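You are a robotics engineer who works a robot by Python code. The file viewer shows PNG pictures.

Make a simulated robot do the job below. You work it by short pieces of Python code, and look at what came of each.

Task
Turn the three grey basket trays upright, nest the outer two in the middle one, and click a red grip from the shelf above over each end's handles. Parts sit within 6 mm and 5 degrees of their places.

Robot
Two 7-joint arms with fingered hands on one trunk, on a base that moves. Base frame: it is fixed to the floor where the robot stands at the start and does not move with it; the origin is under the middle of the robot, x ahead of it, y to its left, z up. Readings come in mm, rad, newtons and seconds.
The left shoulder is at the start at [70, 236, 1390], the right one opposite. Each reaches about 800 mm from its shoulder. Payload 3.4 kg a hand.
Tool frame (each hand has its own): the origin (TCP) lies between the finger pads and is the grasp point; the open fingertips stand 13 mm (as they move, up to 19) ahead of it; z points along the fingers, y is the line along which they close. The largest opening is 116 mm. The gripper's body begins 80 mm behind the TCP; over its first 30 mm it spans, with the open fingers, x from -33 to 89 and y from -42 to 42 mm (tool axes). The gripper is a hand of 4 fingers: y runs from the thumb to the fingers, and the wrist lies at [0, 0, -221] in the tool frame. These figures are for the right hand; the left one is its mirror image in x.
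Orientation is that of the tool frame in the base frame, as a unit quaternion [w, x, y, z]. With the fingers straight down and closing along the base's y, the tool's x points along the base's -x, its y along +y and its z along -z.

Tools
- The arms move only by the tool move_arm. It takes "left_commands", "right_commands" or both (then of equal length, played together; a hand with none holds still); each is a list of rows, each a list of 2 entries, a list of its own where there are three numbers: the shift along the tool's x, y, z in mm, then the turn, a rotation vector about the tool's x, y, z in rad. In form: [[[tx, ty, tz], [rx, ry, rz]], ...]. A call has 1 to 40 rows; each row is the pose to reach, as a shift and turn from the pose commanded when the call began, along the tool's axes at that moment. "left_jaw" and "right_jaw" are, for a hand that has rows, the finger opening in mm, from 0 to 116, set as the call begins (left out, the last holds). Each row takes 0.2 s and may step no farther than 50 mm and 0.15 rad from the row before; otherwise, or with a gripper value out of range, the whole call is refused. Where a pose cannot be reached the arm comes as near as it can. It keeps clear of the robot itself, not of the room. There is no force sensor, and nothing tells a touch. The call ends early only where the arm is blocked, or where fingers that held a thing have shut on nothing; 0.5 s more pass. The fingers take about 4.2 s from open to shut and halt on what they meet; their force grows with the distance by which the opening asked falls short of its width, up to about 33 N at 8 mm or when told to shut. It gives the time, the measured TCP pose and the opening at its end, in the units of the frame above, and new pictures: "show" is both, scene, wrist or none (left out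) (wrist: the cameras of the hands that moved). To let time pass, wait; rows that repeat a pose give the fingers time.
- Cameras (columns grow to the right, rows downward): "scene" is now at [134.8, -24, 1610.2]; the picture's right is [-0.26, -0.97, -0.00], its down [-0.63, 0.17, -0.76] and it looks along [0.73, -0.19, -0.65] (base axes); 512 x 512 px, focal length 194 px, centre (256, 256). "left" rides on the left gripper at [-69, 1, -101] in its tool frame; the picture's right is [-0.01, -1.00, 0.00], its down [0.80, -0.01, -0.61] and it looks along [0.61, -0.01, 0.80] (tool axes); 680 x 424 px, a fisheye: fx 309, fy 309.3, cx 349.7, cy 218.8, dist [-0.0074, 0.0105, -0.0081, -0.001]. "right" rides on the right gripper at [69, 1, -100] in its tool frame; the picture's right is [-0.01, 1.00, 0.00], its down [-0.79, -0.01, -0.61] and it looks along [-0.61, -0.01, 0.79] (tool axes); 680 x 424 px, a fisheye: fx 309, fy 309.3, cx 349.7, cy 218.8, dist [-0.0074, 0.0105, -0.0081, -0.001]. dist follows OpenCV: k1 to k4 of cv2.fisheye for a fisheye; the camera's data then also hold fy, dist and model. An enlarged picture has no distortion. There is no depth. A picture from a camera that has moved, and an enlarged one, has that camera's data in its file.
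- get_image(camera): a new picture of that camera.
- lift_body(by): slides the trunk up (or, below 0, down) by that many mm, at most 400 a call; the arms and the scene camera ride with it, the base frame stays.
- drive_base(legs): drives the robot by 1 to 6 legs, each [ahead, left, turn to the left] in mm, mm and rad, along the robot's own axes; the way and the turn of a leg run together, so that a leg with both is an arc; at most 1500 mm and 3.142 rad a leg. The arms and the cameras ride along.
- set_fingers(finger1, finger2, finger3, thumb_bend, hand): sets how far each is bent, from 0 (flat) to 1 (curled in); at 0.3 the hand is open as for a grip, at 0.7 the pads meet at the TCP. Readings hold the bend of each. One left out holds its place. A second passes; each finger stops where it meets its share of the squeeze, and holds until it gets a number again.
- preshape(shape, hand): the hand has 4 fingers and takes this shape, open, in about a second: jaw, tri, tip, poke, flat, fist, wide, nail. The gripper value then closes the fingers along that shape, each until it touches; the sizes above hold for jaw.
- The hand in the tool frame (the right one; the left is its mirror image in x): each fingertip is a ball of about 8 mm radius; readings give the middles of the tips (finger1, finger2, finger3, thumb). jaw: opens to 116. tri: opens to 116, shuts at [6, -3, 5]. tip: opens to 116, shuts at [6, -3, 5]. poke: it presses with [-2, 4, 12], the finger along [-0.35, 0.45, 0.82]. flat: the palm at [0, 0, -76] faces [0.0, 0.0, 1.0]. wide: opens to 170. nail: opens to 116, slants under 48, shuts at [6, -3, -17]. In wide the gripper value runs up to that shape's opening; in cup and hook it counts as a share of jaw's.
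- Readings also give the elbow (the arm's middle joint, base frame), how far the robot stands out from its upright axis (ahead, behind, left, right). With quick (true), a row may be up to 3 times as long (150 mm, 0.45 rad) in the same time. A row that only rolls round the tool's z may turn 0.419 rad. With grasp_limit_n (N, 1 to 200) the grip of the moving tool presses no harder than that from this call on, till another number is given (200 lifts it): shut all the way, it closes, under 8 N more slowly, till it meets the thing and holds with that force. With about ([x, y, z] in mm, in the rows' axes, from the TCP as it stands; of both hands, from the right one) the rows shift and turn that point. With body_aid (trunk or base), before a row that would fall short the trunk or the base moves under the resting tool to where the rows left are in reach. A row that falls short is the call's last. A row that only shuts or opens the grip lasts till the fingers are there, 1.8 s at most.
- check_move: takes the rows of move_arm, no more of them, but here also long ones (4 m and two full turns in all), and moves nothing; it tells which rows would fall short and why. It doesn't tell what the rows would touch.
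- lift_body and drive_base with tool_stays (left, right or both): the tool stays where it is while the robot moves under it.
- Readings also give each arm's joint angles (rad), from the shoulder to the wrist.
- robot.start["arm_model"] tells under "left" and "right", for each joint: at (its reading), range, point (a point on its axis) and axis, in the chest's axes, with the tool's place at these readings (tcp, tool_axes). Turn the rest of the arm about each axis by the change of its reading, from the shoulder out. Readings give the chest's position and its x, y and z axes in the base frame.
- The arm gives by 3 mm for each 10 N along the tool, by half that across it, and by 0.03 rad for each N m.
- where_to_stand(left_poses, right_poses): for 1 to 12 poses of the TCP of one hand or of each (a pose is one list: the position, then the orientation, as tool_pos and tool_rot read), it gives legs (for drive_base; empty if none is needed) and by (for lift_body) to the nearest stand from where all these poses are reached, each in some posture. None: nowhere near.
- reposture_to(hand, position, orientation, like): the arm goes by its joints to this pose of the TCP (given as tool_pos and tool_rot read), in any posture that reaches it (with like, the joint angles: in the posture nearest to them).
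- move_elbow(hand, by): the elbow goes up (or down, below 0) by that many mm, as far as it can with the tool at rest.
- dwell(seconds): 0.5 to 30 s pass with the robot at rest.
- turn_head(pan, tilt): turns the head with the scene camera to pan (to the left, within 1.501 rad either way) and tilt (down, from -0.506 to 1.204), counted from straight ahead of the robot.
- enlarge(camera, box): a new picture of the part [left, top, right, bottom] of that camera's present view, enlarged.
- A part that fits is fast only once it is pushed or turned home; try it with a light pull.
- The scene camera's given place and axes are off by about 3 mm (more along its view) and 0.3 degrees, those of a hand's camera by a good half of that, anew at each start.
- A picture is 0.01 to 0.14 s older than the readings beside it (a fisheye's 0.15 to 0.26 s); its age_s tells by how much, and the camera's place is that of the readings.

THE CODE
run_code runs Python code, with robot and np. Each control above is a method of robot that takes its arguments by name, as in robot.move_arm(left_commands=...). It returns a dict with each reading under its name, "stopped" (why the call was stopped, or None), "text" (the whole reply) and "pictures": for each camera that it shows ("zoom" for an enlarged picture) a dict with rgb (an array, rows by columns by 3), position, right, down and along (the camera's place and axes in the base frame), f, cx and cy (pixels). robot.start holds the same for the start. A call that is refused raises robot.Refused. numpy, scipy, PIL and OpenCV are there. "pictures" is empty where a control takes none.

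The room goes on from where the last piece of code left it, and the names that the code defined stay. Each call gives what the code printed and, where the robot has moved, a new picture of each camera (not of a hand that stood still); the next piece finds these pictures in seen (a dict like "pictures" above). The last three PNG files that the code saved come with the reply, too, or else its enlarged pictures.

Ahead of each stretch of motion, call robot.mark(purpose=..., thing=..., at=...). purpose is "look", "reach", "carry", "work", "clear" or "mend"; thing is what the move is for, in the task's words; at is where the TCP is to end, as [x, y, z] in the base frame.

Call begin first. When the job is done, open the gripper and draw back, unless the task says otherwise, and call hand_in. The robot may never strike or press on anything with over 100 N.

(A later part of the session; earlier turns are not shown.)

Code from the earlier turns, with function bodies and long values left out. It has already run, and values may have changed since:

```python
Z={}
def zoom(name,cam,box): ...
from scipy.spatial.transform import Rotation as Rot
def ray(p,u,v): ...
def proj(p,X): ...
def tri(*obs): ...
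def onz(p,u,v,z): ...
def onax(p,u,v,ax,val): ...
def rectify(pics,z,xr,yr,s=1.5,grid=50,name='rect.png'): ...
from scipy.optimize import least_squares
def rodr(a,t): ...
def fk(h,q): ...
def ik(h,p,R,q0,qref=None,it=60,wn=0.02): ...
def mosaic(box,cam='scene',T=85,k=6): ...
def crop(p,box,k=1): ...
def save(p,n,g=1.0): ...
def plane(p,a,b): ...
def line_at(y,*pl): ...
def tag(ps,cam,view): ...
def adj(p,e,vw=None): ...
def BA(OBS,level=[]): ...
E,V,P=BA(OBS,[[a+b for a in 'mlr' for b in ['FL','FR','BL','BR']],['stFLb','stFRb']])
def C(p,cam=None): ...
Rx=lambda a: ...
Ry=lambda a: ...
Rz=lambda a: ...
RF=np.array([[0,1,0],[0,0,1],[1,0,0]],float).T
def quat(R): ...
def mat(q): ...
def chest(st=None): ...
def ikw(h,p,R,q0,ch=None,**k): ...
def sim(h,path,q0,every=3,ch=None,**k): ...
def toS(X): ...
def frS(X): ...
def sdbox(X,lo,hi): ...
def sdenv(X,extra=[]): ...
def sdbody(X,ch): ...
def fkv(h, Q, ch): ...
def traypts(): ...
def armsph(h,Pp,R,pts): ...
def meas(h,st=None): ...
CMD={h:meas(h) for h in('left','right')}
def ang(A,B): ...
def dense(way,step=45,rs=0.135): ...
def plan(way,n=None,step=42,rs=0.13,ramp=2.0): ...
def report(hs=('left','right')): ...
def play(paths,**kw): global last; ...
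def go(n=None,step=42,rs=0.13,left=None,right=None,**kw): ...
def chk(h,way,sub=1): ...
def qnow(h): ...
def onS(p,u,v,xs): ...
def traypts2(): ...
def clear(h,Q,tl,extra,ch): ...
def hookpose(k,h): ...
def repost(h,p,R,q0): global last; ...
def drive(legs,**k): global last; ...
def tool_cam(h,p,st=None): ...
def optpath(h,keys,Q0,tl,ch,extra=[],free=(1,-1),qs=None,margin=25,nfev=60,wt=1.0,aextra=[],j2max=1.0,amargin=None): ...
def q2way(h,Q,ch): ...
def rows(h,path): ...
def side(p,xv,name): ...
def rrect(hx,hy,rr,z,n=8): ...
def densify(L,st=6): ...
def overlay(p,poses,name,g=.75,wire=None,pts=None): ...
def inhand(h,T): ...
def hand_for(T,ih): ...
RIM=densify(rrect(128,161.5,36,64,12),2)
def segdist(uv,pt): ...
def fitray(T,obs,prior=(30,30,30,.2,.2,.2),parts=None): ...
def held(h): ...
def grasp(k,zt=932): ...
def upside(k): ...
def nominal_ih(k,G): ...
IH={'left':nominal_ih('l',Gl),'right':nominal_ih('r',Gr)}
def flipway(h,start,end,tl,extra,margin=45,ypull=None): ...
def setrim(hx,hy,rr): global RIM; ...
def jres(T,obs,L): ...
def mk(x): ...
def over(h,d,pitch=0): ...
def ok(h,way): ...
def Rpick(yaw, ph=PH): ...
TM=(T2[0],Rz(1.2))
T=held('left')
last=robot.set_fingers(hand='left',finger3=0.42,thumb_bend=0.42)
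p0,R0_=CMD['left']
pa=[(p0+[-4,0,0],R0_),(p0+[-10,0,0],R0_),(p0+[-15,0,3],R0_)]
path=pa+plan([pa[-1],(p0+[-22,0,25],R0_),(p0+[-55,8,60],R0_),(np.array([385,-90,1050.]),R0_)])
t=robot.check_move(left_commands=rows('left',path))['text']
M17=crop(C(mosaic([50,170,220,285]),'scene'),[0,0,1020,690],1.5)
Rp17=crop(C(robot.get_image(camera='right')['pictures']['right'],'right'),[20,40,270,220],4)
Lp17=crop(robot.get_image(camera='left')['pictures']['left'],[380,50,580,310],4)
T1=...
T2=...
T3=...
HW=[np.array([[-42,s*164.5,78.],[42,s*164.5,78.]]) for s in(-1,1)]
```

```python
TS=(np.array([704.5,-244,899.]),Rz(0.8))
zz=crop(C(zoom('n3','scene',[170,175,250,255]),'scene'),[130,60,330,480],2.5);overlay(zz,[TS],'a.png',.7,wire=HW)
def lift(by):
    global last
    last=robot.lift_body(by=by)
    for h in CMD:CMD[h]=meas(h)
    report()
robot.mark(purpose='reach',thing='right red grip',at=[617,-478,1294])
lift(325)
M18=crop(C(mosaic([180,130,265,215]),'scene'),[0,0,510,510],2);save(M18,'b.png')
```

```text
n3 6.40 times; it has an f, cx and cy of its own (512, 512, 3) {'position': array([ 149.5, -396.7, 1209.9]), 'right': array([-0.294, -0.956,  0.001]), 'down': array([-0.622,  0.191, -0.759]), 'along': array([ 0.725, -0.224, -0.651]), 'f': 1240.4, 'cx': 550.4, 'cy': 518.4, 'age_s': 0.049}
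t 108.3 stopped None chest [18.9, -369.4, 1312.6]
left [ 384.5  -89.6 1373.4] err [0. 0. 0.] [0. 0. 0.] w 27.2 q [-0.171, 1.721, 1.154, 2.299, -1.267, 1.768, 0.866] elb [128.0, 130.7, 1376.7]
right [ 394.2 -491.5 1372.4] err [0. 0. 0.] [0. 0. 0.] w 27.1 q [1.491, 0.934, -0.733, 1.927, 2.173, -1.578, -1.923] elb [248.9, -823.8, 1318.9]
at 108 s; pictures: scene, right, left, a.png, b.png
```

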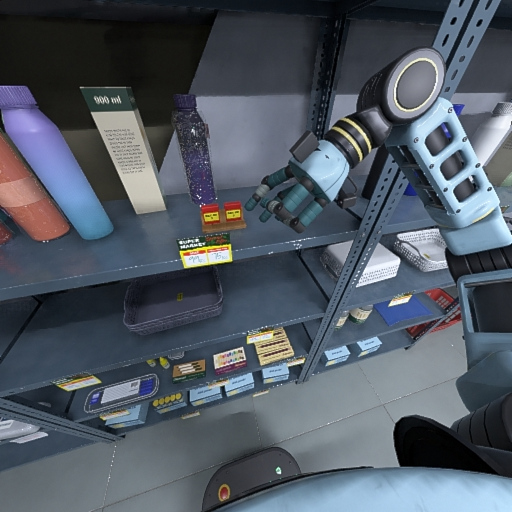

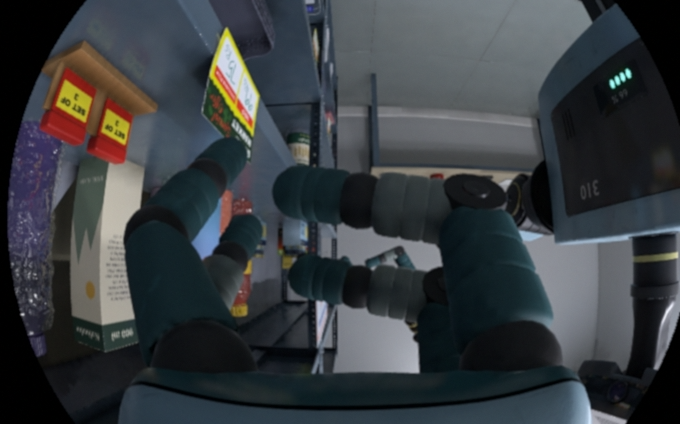

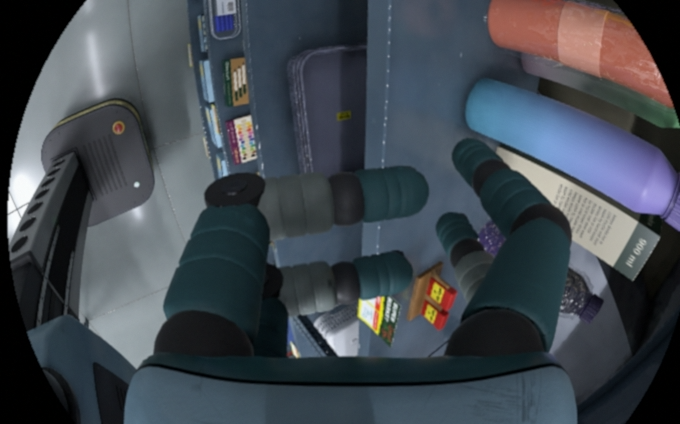

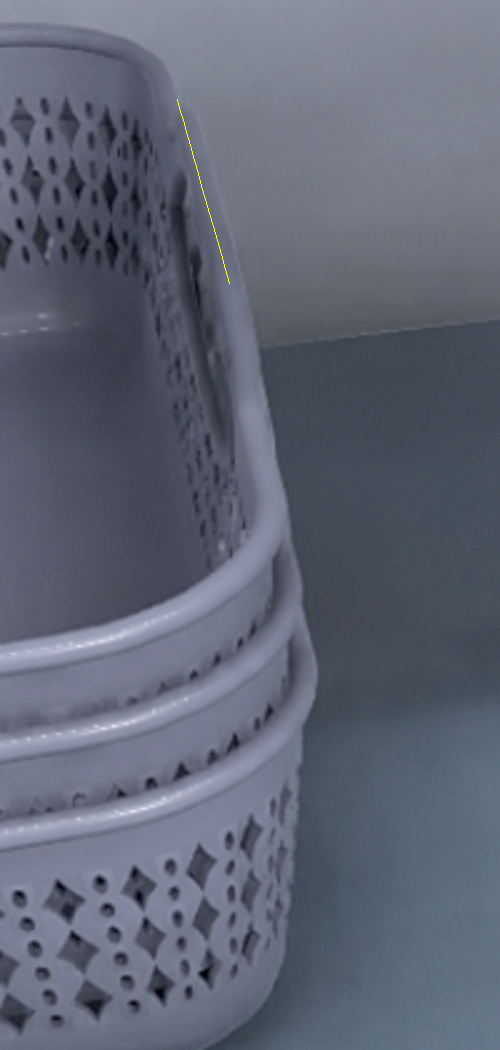

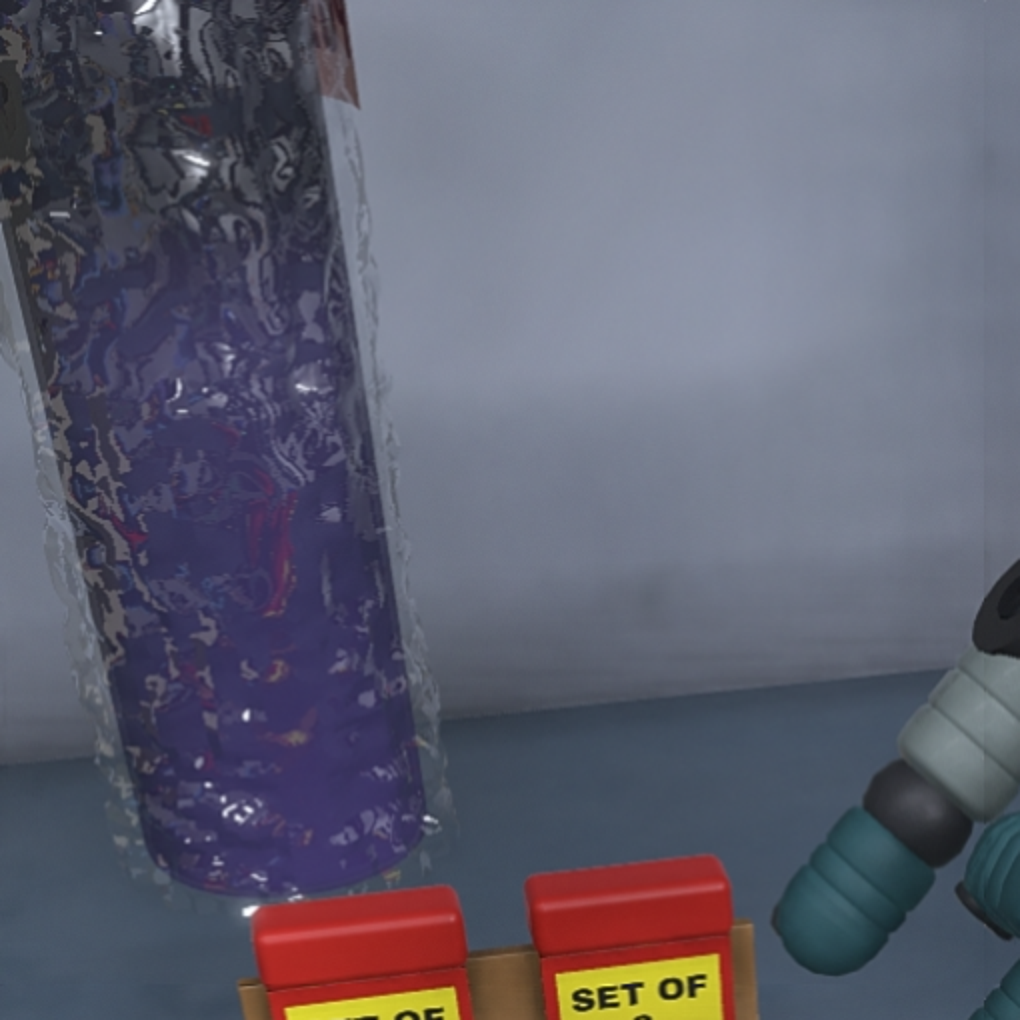

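```python
PH=39
# grip frame: origin at the middle of the slot's top, x along its width (the way the hand points), z up
GR=(np.array([617.2,-476.3,1297.6]),Rz(90-2.8));GL=(np.array([619.9,-418.4,1297.6]),Rz(90-2.8))
RHG=Ry(PH)@RF@Rz(-90);pHG=np.array([0,0,-8.3])-RHG@[0,0,5]
def gh(G,d=(0,0,0)):return G[0]+G[1]@(pHG+np.array(d,float)),G[1]@RHG
def boxw(lo,hi):
    (a,b,c),(d,e,f)=lo,hi
    return [[[x,b,c],[x,e,c],[x,e,f],[x,b,f],[x,b,c]] for x in(a,d)]+[[[a,y,z],[d,y,z]] for y in(b,e) for z in(c,f)]
GW=boxw([-21,-6.3,-36],[21,6.3,14])+[[[-21,-6.3,0],[-21,6.3,0]]]
print(proj(M18,[[612.07,-455.16,1297.6],[610.04,-497.03,1297.5]]))
w=[gh(GR,[-25,70,80]),gh(GR,[-14,0,45])]
chk('right',w+[gh(GR),gh(GR,[0,0,50])])
robot.mark(purpose='reach',thing='right red grip',at=gh(GR)[0].round().tolist())
go(right=w,right_jaw=40,step=36)
print(last['right_fingertips'])
Rp19=C(zoom('g1','right',[250,20,450,220]),'right');overlay(Rp19,[GR,GL],'a.png',.8,wire=GW)
```

```text
[[539.901 956.485]
 [729.381 933.945]]
10 every row is in reach
right fingertips at the last pose, as now bent (base frame): [[633.0, -509.0, 1343.0], [634.0, -485.0, 1372.0], [667.0, -466.0, 1355.0], [666.0, -490.0, 1326.0]]
t 110.6 stopped None chest [19.7, -369.6, 1314.3]
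right [ 617.1 -491.9 1337.6] err [0.8 2.3 0.2] [0.001 0.003 0.   ] w 39.9 q [1.616, 0.384, -0.876, 0.763, 1.901, -1.7, -2.592] elb [334.7, -701.1, 1343.0]
[[18.8, 28.1, 4.7], [-19.4, 27.5, 4.2], [-19.6, -28.0, 4.1], [18.5, -28.0, 4.5]]
g1 2.78 times; it has an f, cx and cy of its own (680, 680, 3) {'position': array([ 610. , -614.4, 1349.1]), 'right': array([-0.999,  0.049,  0.012]), 'down': array([0.013, 0.029, 1.   ]), 'along': array([ 0.049,  0.998, -0.03 ]), 'f': 859.9, 'cx': 338.7, 'cy': 675.8, 'age_s': 0.259}
at 111 s; pictures: scene, right, a.png
```

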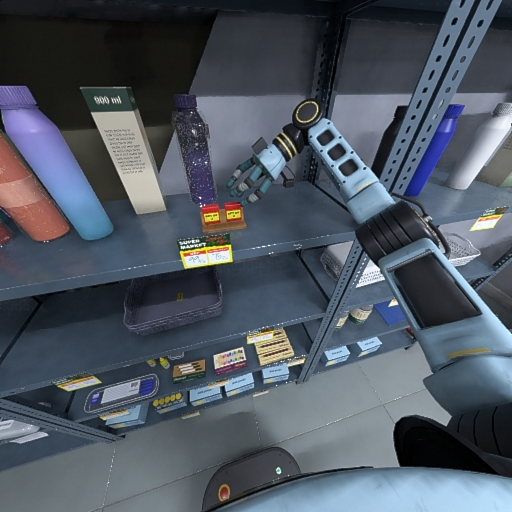

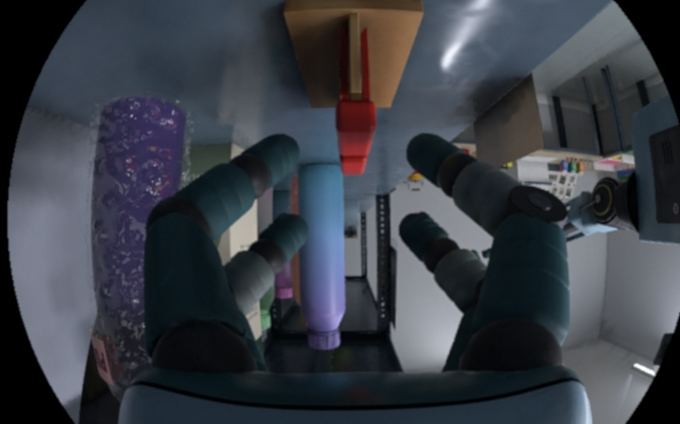

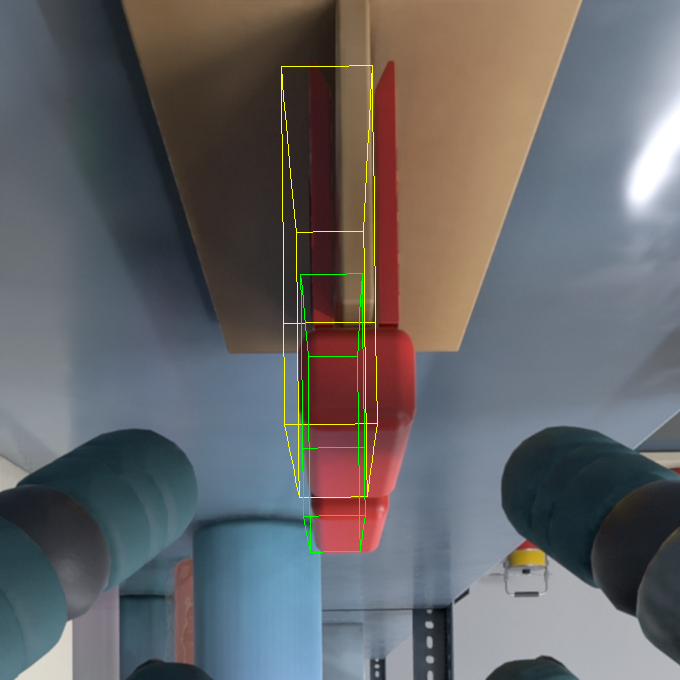

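```python
p,R=meas('right');tips=p+np.array([[19,28,4.7],[19,-28,4.7],[-19,28,4.7],[-19,-28,4.7]])@R.T
print(proj(Rp19,tips),proj(Z['g1'],tips));print({k:v for k,v in tool_cam('right',Z['g1']).items() if k!='rgb'})
z=zoom('g2','right',[230,100,480,300]);overlay(z,[GR],'a.png',.6,wire=GW,pts=tips)
z=zoom('g3','right',[300,10,410,130]);save(z,'b.png',.6)
```

```text
[[537.508 476.674]
 [116.499 480.683]
 [506.084 699.429]
 [155.535 702.724]] [[537.69  481.544]
 [119.783 485.29 ]
 [506.301 702.031]
 [157.95  705.112]]
{'position': array([  68.241,    1.154, -102.62 ]), 'right': array([-0.007,  1.   , -0.005]), 'down': array([-0.796, -0.009, -0.605]), 'along': array([-0.605, -0.   ,  0.796]), 'f': 859.9, 'cx': 338.7, 'cy': 675.8, 'age_s': 0.259}
g2 2.43 times; it has an f, cx and cy of its own (680, 680, 3) {'position': array([ 610. , -614.4, 1349.1]), 'right': array([-0.999,  0.049,  0.012]), 'down': array([0.013, 0.029, 1.   ]), 'along': array([ 0.049,  0.998, -0.03 ]), 'f': 749.8, 'cx': 323.4, 'cy': 394.6, 'age_s': 0.259}
g3 4.23 times; it has an f, cx and cy of its own (680, 680, 3) {'position': array([ 610. , -614.4, 1349.1]), 'right': array([-0.999,  0.049,  0.012]), 'down': array([0.013, 0.029, 1.   ]), 'along': array([ 0.049,  0.998, -0.03 ]), 'f': 1306.5, 'cx': 312.2, 'cy': 1065.7, 'age_s': 0.259}
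at 111 s; pictures: a.png, b.png
```

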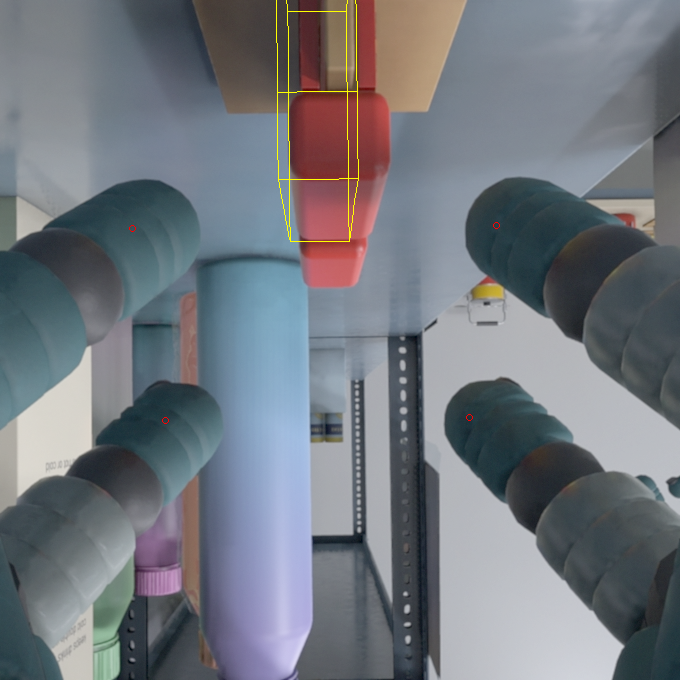

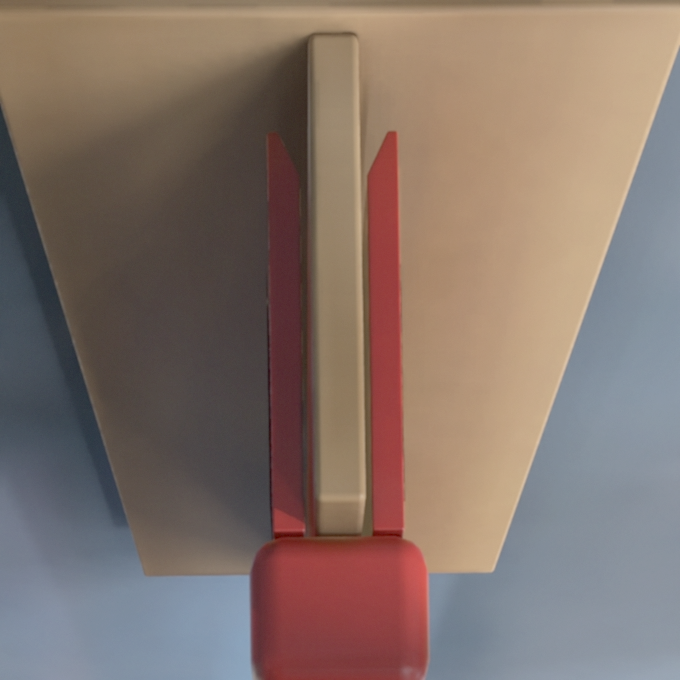

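```python
E['right'][0]=-2.9
go(right=[gh(GR,[-3,0.5,15]),gh(GR,[-1,0.5,0])],step=20)
play({'right':[CMD['right']]},right_jaw=0)
p,R=meas('right');print(last['right_fingertips']);print((p+np.array(last['right_fingertips'])@R.T-GR[0])@GR[1])
z=C(zoom('g2','right',[260,90,440,280]),'right');overlay(z,[GR],'a.png',.6,wire=GW)
M20=crop(C(mosaic([190,165,272,247]),'scene'),[0,0,492,492],2);overlay(M20,[GR],'b.png',wire=GW)
```

```text
t 112.6 stopped None chest [19.8, -369.5, 1314.7]
right [ 616.8 -480.5 1292.5] err [0.3 0.7 0.1] [-0.003  0.002  0.001] w 39.9 q [1.503, 0.438, -0.911, 0.916, 1.92, -1.595, -2.58] elb [329.9, -715.3, 1315.2]
t 114.5 stopped None chest [19.8, -369.5, 1314.7]
right [ 617.1 -480.7 1292.1] err [ 0.6  0.5 -0.3] [-0.001  0.003  0.003] w 11.3 q [1.503, 0.438, -0.911, 0.915, 1.918, -1.597, -2.581] elb [329.9, -715.3, 1315.2]
[[18.9, 10.6, 3.7], [-19.7, 12.9, 4.6], [-19.4, -12.4, 2.6], [19.6, -8.9, 3.0]]
[[-13.468  10.505 -22.478]
 [ 11.542  12.8     6.939]
 [  9.882 -12.508   7.892]
 [-14.389  -8.997 -22.637]]
g2 3.31 times; it has an f, cx and cy of its own (680, 680, 3) {'position': array([ 610.2, -602.9, 1302.7]), 'right': array([-0.999,  0.049,  0.008]), 'down': array([0.009, 0.029, 1.   ]), 'along': array([ 0.049,  0.998, -0.029]), 'f': 1024.2, 'cx': 338.7, 'cy': 468.0, 'age_s': 0.251}
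at 115 s; pictures: scene, right, a.png, b.png
```

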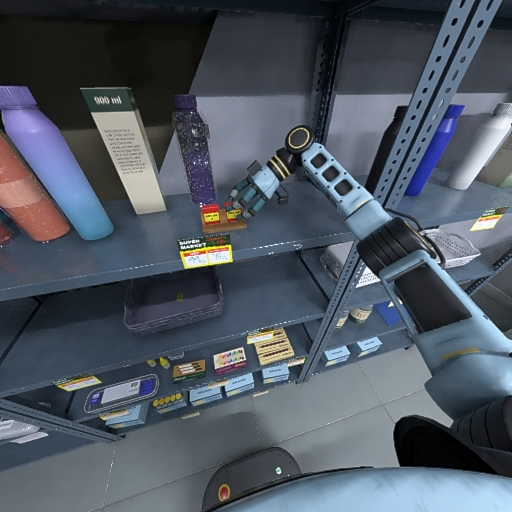

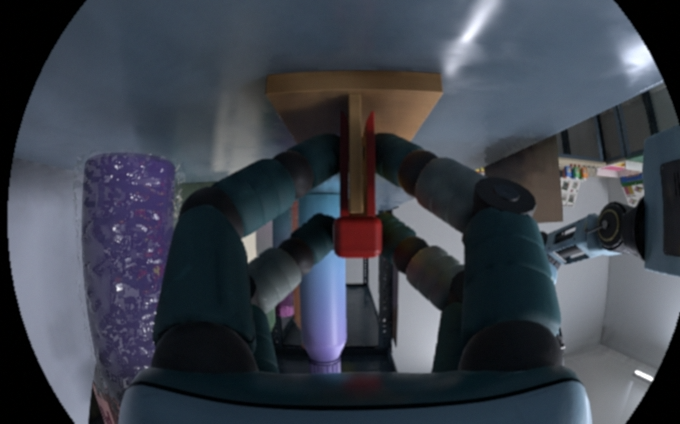

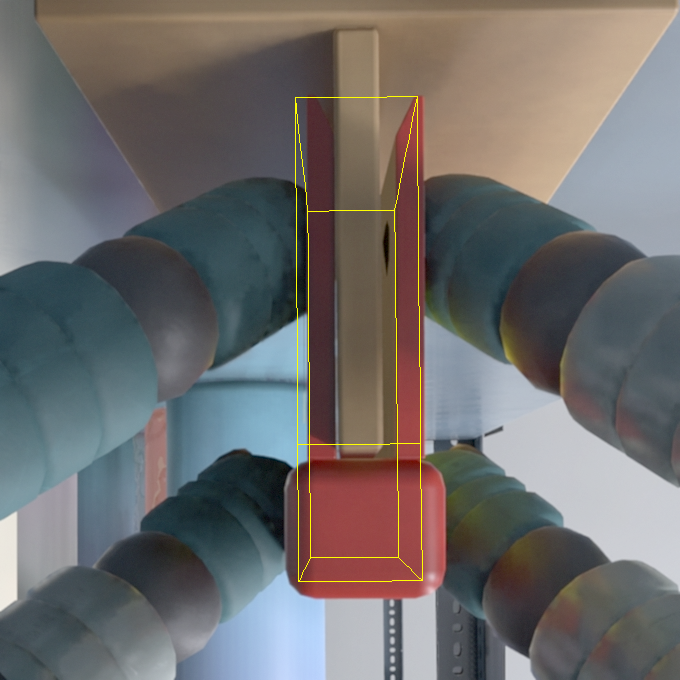

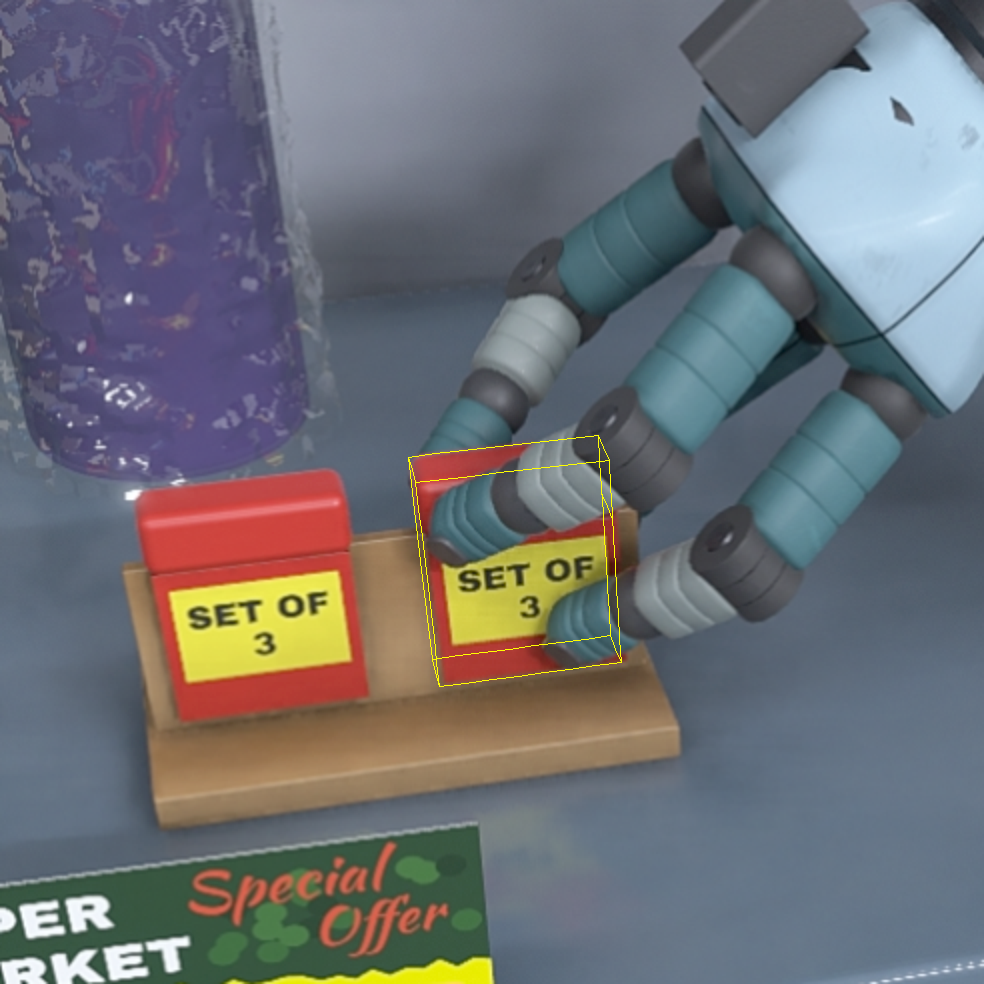

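```python
def HF(s,TS_=None):
    T=TS_ or TS
    return T[0]+T[1]@[0,s*165.3,78+2.6],T[1]   # seated grip frame (slot top on the handle's top)
robot.mark(purpose='carry',thing='red grip to the right handles',at=gh(HF(-1))[0].round().tolist())
go(right=[gh(GR,[-1,-0.2,12]),gh(GR,[-1,-0.2,52])],step=16)
z=C(zoom('g2','right',[260,90,440,280]),'right');save(z,'a.png',.6)
IH['right']=(-RHG.T@(pHG+[-0.5,0,0]),RHG.T)
G1=HF(-1)
w=[(np.array([560,-490,1372.]),Rz(75)@RHG),(np.array([440,-480,1345.]),Rz(55)@RHG),(np.array([405,-450,1230.]),Rz(35)@RHG),(np.array([435,-425,1100.]),Rz(15)@RHG),gh(G1,[-130,0,62]),gh(G1,[-40,0,46])]
chk('right',w+[gh(G1,[0,0,43]),gh(G1)])
STK=[([60,-165,865],[330,180,980])]
def simclear(h,way,extra=[],every=2):
    q=qnow(h);Q=[]
    for p,R in plan([CMD[h]]+way):q=ikw(h,p,R,q)[0];Q.append(q)
    clear(h,np.array(Q[::-1][::every][::-1]),np.array([[25,0,25],[-25,0,25],[0,0,35.]]),extra,chest())
simclear('right',w+[gh(G1,[0,0,43])])
```

```text
t 116.1 stopped None chest [19.8, -369.4, 1314.7]
right [ 618.8 -480.2 1346.5] err [1.6 1.  2.1] [-0.001  0.003  0.003] w 11.2 q [1.639, 0.356, -0.89, 0.747, 1.906, -1.686, -2.576] elb [335.0, -692.0, 1349.3]
g2 3.31 times; it has an f, cx and cy of its own (680, 680, 3) {'position': array([ 612. , -601.1, 1355.9]), 'right': array([-0.999,  0.05 ,  0.009]), 'down': array([0.011, 0.029, 1.   ]), 'along': array([ 0.049,  0.998, -0.03 ]), 'f': 1024.2, 'cx': 338.7, 'cy': 468.0, 'age_s': 0.238}
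21 right hand would fall short: row 8, 9, 10, 11, 12, 13, 14 (row 8: joint 4 at its end (1 is at the shoulder); short by 16.0 mm and 0.035 rad; another posture of the arm reaches the last pose; with body_aid the robot looks for a place from which the rows are in reach)
right fingertips at the last pose, as now bent (base frame): [[694.0, -398.0, 958.0], [718.0, -396.0, 988.0], [717.0, -421.0, 988.0], [693.0, -418.0, 959.0]]
0 [ 1.57  0.56 -0.87  1.15  1.93 -1.57 -2.28] [ 584. -488. 1366.] z [ 0.14  0.76 -0.63] y [-0.98  0.18  0.  ] arm env 45 body 219 tray env 81 body 424 xmax 91 z 1331..1370 y -485..-454
1 [ 1.48  0.88 -0.83  1.79  1.89 -1.37 -1.8 ] [ 504. -488. 1366.] z [ 0.31  0.71 -0.63] y [-0.92  0.4   0.  ] arm env 64 body 239 tray env 46 body 345 xmax 19 z 1331..1370 y -484..-455
2 [ 1.46  1.11 -0.83  2.25  1.75 -1.22 -1.32] [ 435. -478. 1339.] z [ 0.47  0.62 -0.63] y [-0.8  0.6  0. ] arm env 82 body 176 tray env 44 body 276 xmax -44 z 1304..1343 y -475..-450
3 [ 1.42  1.15 -1.    2.51  1.33 -1.17 -0.83] [ 426. -468. 1270.] z [ 0.61  0.49 -0.63] y [-0.61  0.79  0.02] arm env 67 body 108 tray env 38 body 268 xmax -45 z 1235..1274 y -465..-447
4 [ 1.31  0.99 -1.3   2.51  0.74 -1.33 -0.41] [ 460. -474. 1177.] z [ 0.72  0.26 -0.65] y [-0.33  0.94  0.01] arm env 36 body 96 tray env 39 body 302 xmax -6 z 1142..1180 y -473..-462
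5 [ 1.17  0.74 -1.55  2.49  0.32 -1.5  -0.16] [ 432. -426. 1105.] z [ 0.75  0.21 -0.63] y [-0.27  0.96 -0.  ] arm env 93 body 58 tray env 116 body 274 xmax -35 z 1070..1109 y -425..-416
6 [ 1.11  0.55 -1.56  2.15  0.23 -1.5  -0.08] [ 500. -416. 1059.] z [ 0.77  0.07 -0.63] y [-0.09  1.   -0.  ] arm env 74 body 111 tray env 156 body 341 xmax 33 z 1024..1063 y -415..-412
7 [ 1.1   0.42 -1.51  1.79  0.25 -1.34 -0.13] [ 580. -411. 1035.] z [ 0.78  0.01 -0.63] y [-0.01  1.   -0.  ] arm env 49 body 156 tray env 135 body 420 xmax 113 z 1000..1038 y -411..-411
8 [ 1.11  0.28 -1.45  1.39  0.29 -1.11 -0.27] [ 662. -410. 1021.] z [ 0.78  0.01 -0.63] y [-0.01  1.   -0.  ] arm env 12 body 166 tray env 120 body 502 xmax 195 z 985..1024 y -410..-409
9 [ 1.13  0.17 -1.4   1.14  0.32 -0.99 -0.37] [ 703. -409. 1017.] z [ 0.78  0.01 -0.63] y [-0.01  1.   -0.  ] arm env 4 body 154 tray env 117 body 544 xmax 237 z 982..1021 y -409..-409
at 116 s; pictures: scene, right, a.png
```

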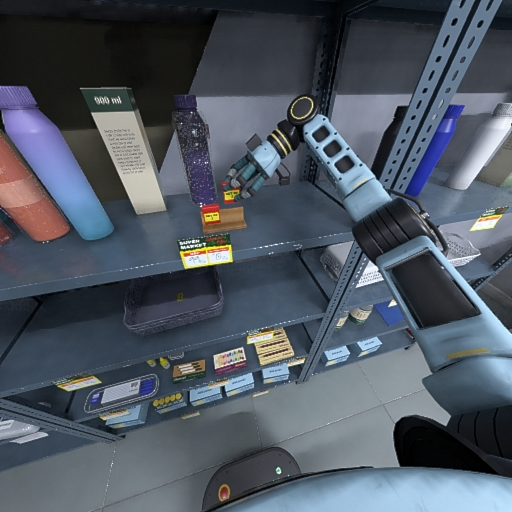

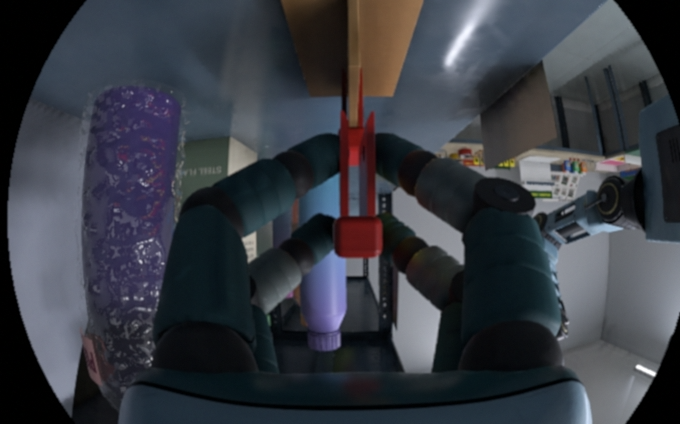

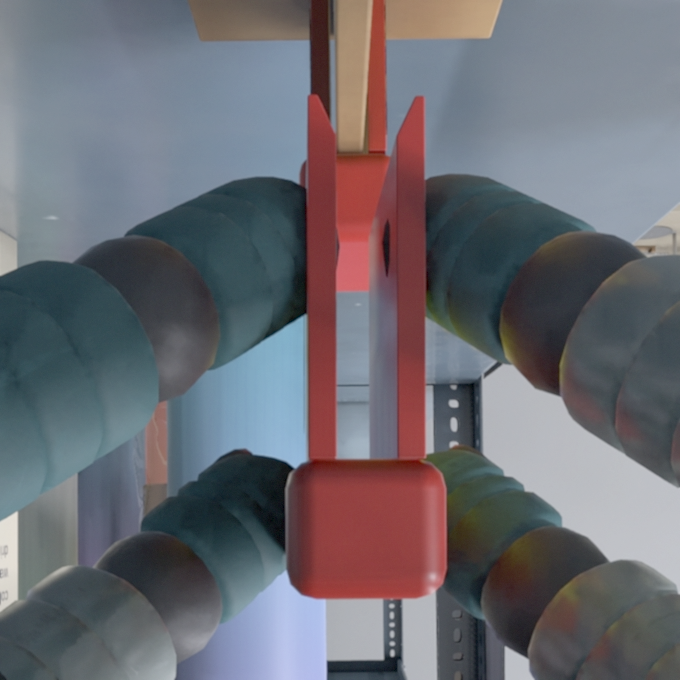

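```python
def ght(G,d,tilt=0,ih=None):
    return hand_for((G[0]+G[1]@np.array(d,float),G[1]@Ry(-tilt)),ih or IH['right'])
w=[(np.array([560,-490,1372.]),Rz(80)@RHG),(np.array([445,-485,1350.]),Rz(72)@RHG),(np.array([415,-460,1220.]),Rz(62)@RHG),(np.array([430,-430,1085.]),Rz(42)@Ry(-3)@RHG),(np.array([520,-415,1030.]),Rz(14)@Ry(-9)@RHG),ght(G1,[-85,0,50],10),ght(G1,[-15,0,47],10)]
chk('right',w+[ght(G1,[0,0,40],8),ght(G1,[0,0,20],0),ght(G1,[0,0,0])]);simclear('right',w,STK)
```

```text
24 every row is in reach
right fingertips at the last pose, as now bent (base frame): [[693.0, -398.0, 958.0], [717.0, -396.0, 987.0], [717.0, -421.0, 988.0], [693.0, -418.0, 959.0]]
0 [ 1.59  0.53 -0.88  1.09  1.95 -1.61 -2.35] [ 585. -488. 1366.] z [ 0.1   0.77 -0.63] y [-0.99  0.13  0.  ] arm env 45 body 215 tray env 81 body 425 xmax 90 z 1331..1370 y -484..-453
1 [ 1.47  0.81 -0.81  1.65  1.98 -1.47 -2.01] [ 506. -489. 1367.] z [ 0.18  0.76 -0.63] y [-0.97  0.24  0.  ] arm env 52 body 242 tray env 46 body 346 xmax 15 z 1332..1371 y -485..-455
2 [ 1.32  1.04 -0.73  2.08  1.96 -1.3  -1.75] [ 436. -482. 1336.] z [ 0.26  0.73 -0.63] y [-0.94  0.34  0.  ] arm env 78 body 211 tray env 49 body 276 xmax -51 z 1301..1340 y -479..-449
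3 [ 1.11  1.18 -0.76  2.33  1.77 -1.07 -1.64] [ 418. -468. 1260.] z [ 0.33  0.7  -0.63] y [-0.91  0.42  0.  ] arm env 65 body 173 tray env 59 body 258 xmax -67 z 1225..1263 y -465..-436
4 [ 0.96  1.21 -0.92  2.47  1.36 -0.88 -1.4 ] [ 416. -452. 1182.] z [ 0.42  0.66 -0.62] y [-0.85  0.53 -0.  ] arm env 65 body 140 tray env 68 body 257 xmax -66 z 1147..1186 y -449..-422
5 [ 0.75  1.09 -1.08  2.49  0.69 -0.85 -0.99] [ 425. -435. 1105.] z [ 0.55  0.58 -0.6 ] y [-0.73  0.69  0.  ] arm env 91 body 108 tray env 121 body 266 xmax -52 z 1070..1110 y -431..-409
6 [ 0.56  0.89 -1.13  2.39  0.18 -0.99 -0.7 ] [ 449. -424. 1060.] z [ 0.7   0.45 -0.56] y [-0.54  0.84 -0.  ] arm env 110 body 87 tray env 106 body 293 xmax -23 z 1025..1066 y -420..-405
7 [ 0.5   0.65 -1.12  2.18 -0.11 -1.11 -0.55] [ 498. -417. 1035.] z [ 0.81  0.28 -0.51] y [-0.32  0.95 -0.  ] arm env 107 body 85 tray env 51 body 343 xmax 28 z 1001..1044 y -414..-406
8 [ 0.55  0.38 -1.08  1.87 -0.25 -1.21 -0.47] [ 568. -412. 1026.] z [ 0.87  0.08 -0.49] y [-0.09  1.    0.  ] arm env 89 body 101 tray env 12 body 415 xmax 101 z 992..1036 y -411..-409
9 [ 0.69  0.22 -1.04  1.5  -0.22 -1.09 -0.46] [ 648. -410. 1022.] z [ 0.87  0.01 -0.48] y [-0.01  1.   -0.  ] arm env 52 body 112 tray env 8 body 495 xmax 181 z 988..1032 y -410..-409
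10 [ 0.79  0.15 -1.05  1.29 -0.17 -0.99 -0.46] [ 688. -410. 1021.] z [ 0.87  0.01 -0.48] y [-0.01  1.   -0.  ] arm env 43 body 116 tray env 7 body 535 xmax 221 z 987..1030 y -409..-409
at 116 s; pictures: scene
```

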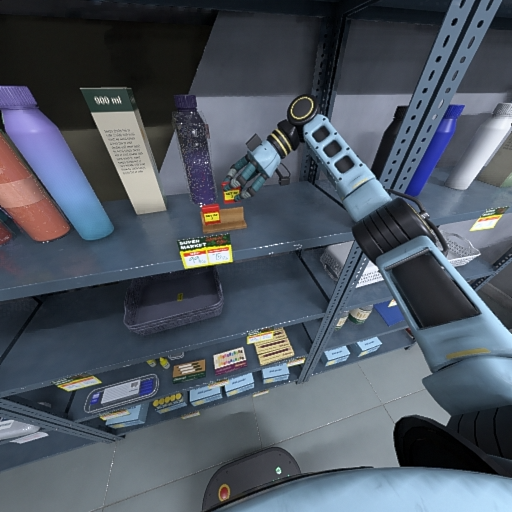

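```python
w[-1]=ght(G1,[-12,0,48],10)
go(right=w,step=38)
Rp21=C(zoom('g2','right',[280,70,430,270]),'right');overlay(Rp21,[held('right')],'a.png',.6,wire=GW)
overlay(Rp21,[TS],'b.png',.6,wire=[[[-35,-165.3,78],[35,-165.3,78]],RIM[(RIM[:,1]<-150)&(RIM[:,0]>-100)]])
```

```text
t 121.7 stopped None chest [19.5, -368.6, 1314.0]
right [ 691.1 -408.8 1021.1] err [-0.3  0.7 -0.7] [-0.004 -0.003  0.   ] w 11.3 q [0.813, 0.157, -1.08, 1.288, -0.154, -0.993, -0.44] elb [283.5, -636.9, 1133.5]
g2 3.11 times; it has an f, cx and cy of its own (680, 680, 3) {'position': array([ 569.8, -410.7, 1010.7]), 'right': array([-0.011,  1.   ,  0.004]), 'down': array([-0.146, -0.006,  0.989]), 'along': array([0.989, 0.01 , 0.146]), 'f': 960.9, 'cx': 320.5, 'cy': 515.5, 'age_s': 0.25}
at 122 s; pictures: scene, right, a.png, b.png
```

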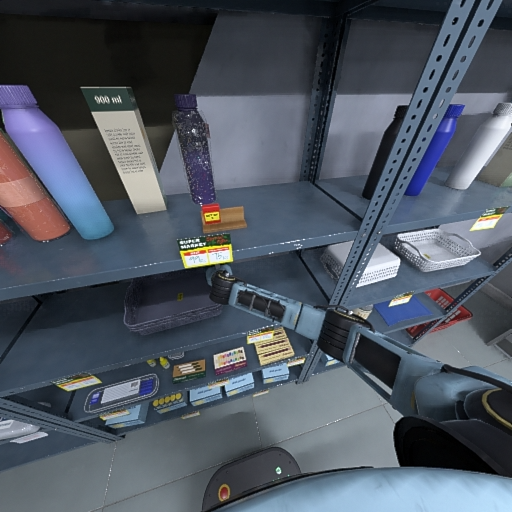

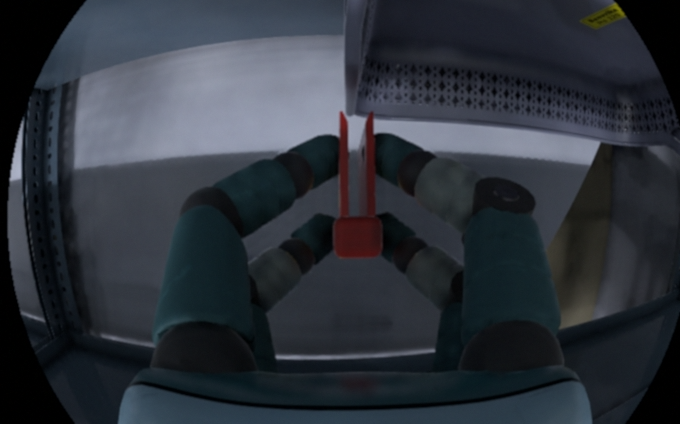

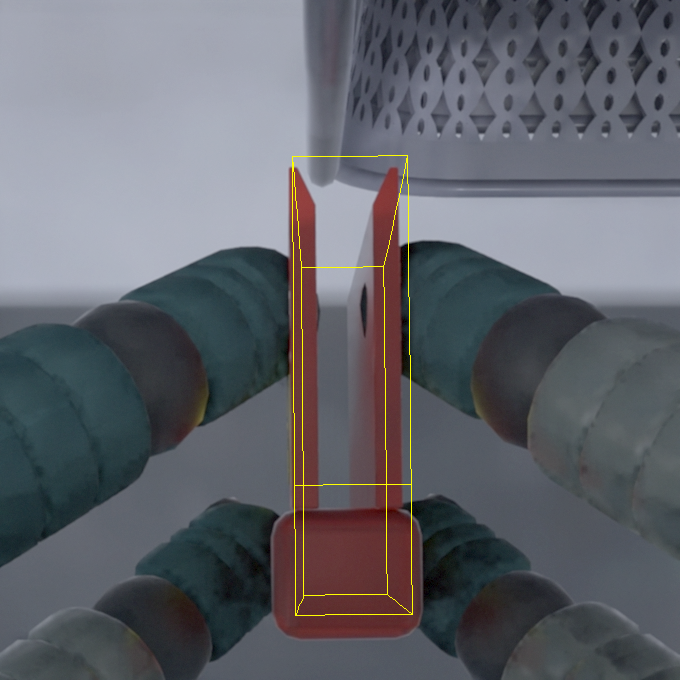

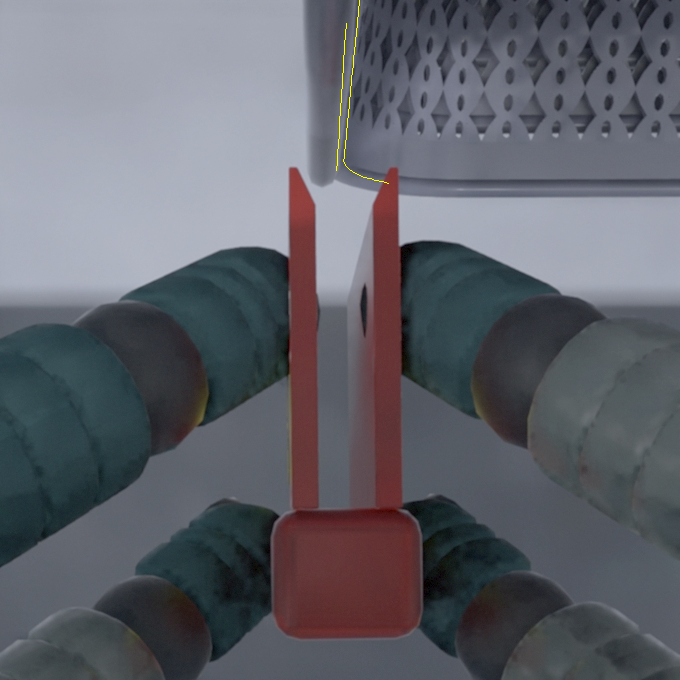

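```python
def fitgrip(p,G0,pts,ulines):
    def pose(x):return G0[0]+x[:3],Rot.from_rotvec(x[3:]).as_matrix()@G0[1]
    def f(x):
        c,R=pose(x);r=[]
        for X,uv in pts:r+=list(proj(p,c+R@np.array(X,float))[0]-uv)
        for X,u in ulines:r.append(proj(p,c+R@np.array(X,float))[0][0]-u)
        return np.r_[r,x/[3,3,3,.03,.01,.03]]
    s=least_squares(f,np.zeros(6),x_scale=[1,1,1,.01,.01,.01]);print('res',s.fun.round(1),'d',s.x[:3].round(1),np.degrees(s.x[3:]).round(1));return pose(s.x)
Gf=fitgrip(Rp21,held('right'),[([-21,-5.85,-36],(290,167)),([-21,5.85,-36],(398,167)),([-21,-5.85,0],(292,509)),([-21,5.85,0],(402,508)),([-21,-3,-32],(315,205)),([-21,3,-32],(373,205)),([21,3,-32],(347,305))],[([21,3,-2],349),([21,-5.85,-5],290)])
IH['right']=inhand('right',Gf)
print('grip',Gf[0],Rot.from_matrix(Gf[1]).as_euler('xyz',degrees=True))
print('handle',onz(Rp21,322,170,977),onz(Rp21,324,100,977),onz(Rp21,326,30,977),'far end top',onax(Rp21,322,187,0,704.5+2.3+35))
z=C(zoom('g4','right',[300,0,420,130]),'right');Rp22=z;overlay(z,[TS],'a.png',.6,wire=[[[-35,-165.3,78],[35,-165.3,78]]])
M22=crop(C(mosaic([115,260,240,342]),'scene'),[0,0,750,492],2);overlay(M22,[TS],'b.png',.6,wire=[RIM]+HW)
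```

```text
res [-1.6  0.2  1.   0.8 -0.8 -0.4  1.  -0.3  0.8 -0.1 -0.4  0.1  0.3 -0.3  0.4 -0.5 -1.3 -0.5  0.7  0.2  0.  -1.3] d [-3.9 -1.6  2. ] [ 0.3  0.  -2.3]
grip [ 690.63  -410.332 1028.928] [  0.13  -10.177  -1.493]
handle [ 741.025 -411.326  977.   ] [ 698.747 -411.595  977.   ] [ 673.686 -411.755  977.   ] far end top [ 741.8   -411.328  979.641]
g4 3.78 times; it has an f, cx and cy of its own (680, 680, 3) {'position': array([ 569.8, -410.7, 1010.7]), 'right': array([-0.011,  1.   ,  0.004]), 'down': array([-0.146, -0.006,  0.989]), 'along': array([0.989, 0.01 , 0.146]), 'f': 1168.1, 'cx': 290.0, 'cy': 1024.8, 'age_s': 0.25}
at 122 s; pictures: a.png, b.png
```

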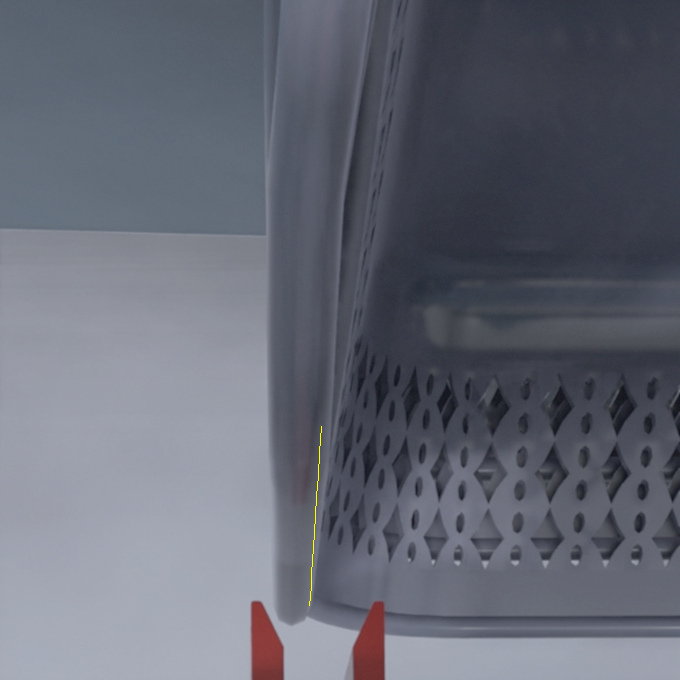

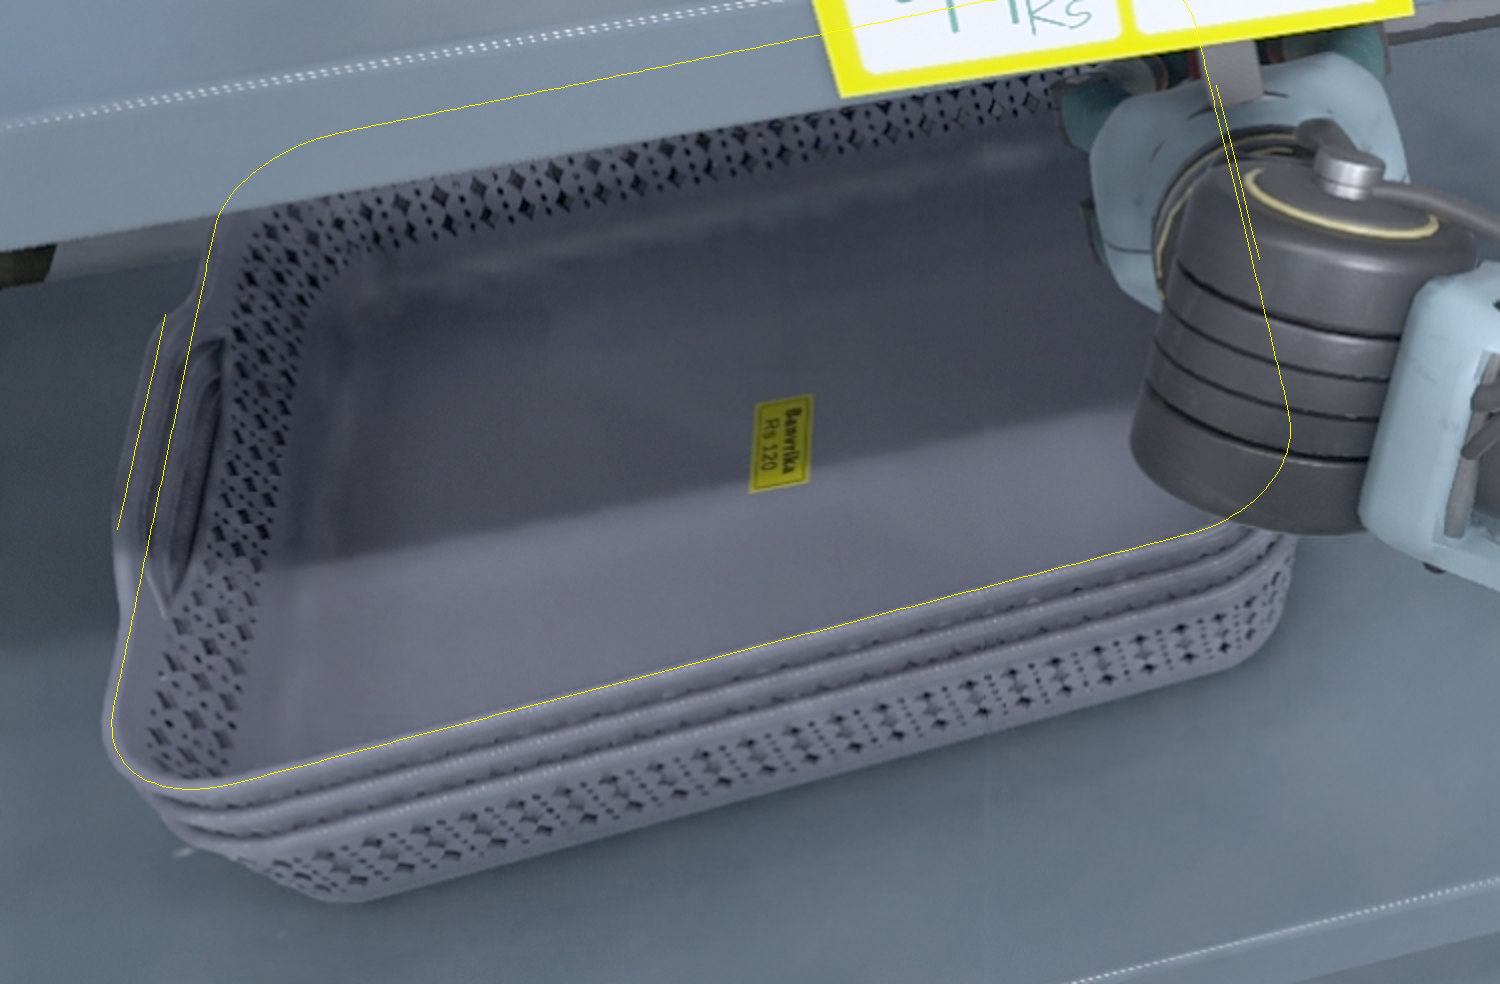

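```python
Gk=(Gf[0]+Gf[1]@[3,0,-1.5],Gf[1]);IH['right']=inhand('right',Gk)
G1=(np.array([706.8,-411.55,979.6]),Rz(0.4))
e=meas('right')[0]-CMD['right'][0];print(e)
G1c=(G1[0]-[0,0.5,0],G1[1])
robot.mark(purpose='work',thing='red grip over the right handles',at=ght(G1c,[0,0,0])[0].round().tolist())
go(right=[ght(G1c,[-3,0,43],8),ght(G1c,[-2,0,37.5],6)],step=8)
def look(n='a.png'):
    z=C(robot.enlarge(camera='right',box=[290,60,420,270])['pictures']['zoom'],'right');save(z,n,.6)
    G=held('right');print('grip',G[0].round(1),Rot.from_matrix(G[1]).as_euler('xyz',degrees=True).round(1));return z
z=look()
```

```text
[-0.285  0.699 -0.663]
t 123.1 stopped None chest [19.6, -368.5, 1314.0]
right [ 701.7 -408.2 1012.4] err [0.2 2.4 2. ] [ 0.001 -0.002  0.007] w 10.9 q [0.853, 0.136, -1.068, 1.201, -0.03, -0.948, -0.532] elb [293.7, -630.4, 1143.1]
grip [ 705.  -409.7 1019.1] [ 0.1 -6.1  0.8]
at 123 s; pictures: scene, right, a.png
```

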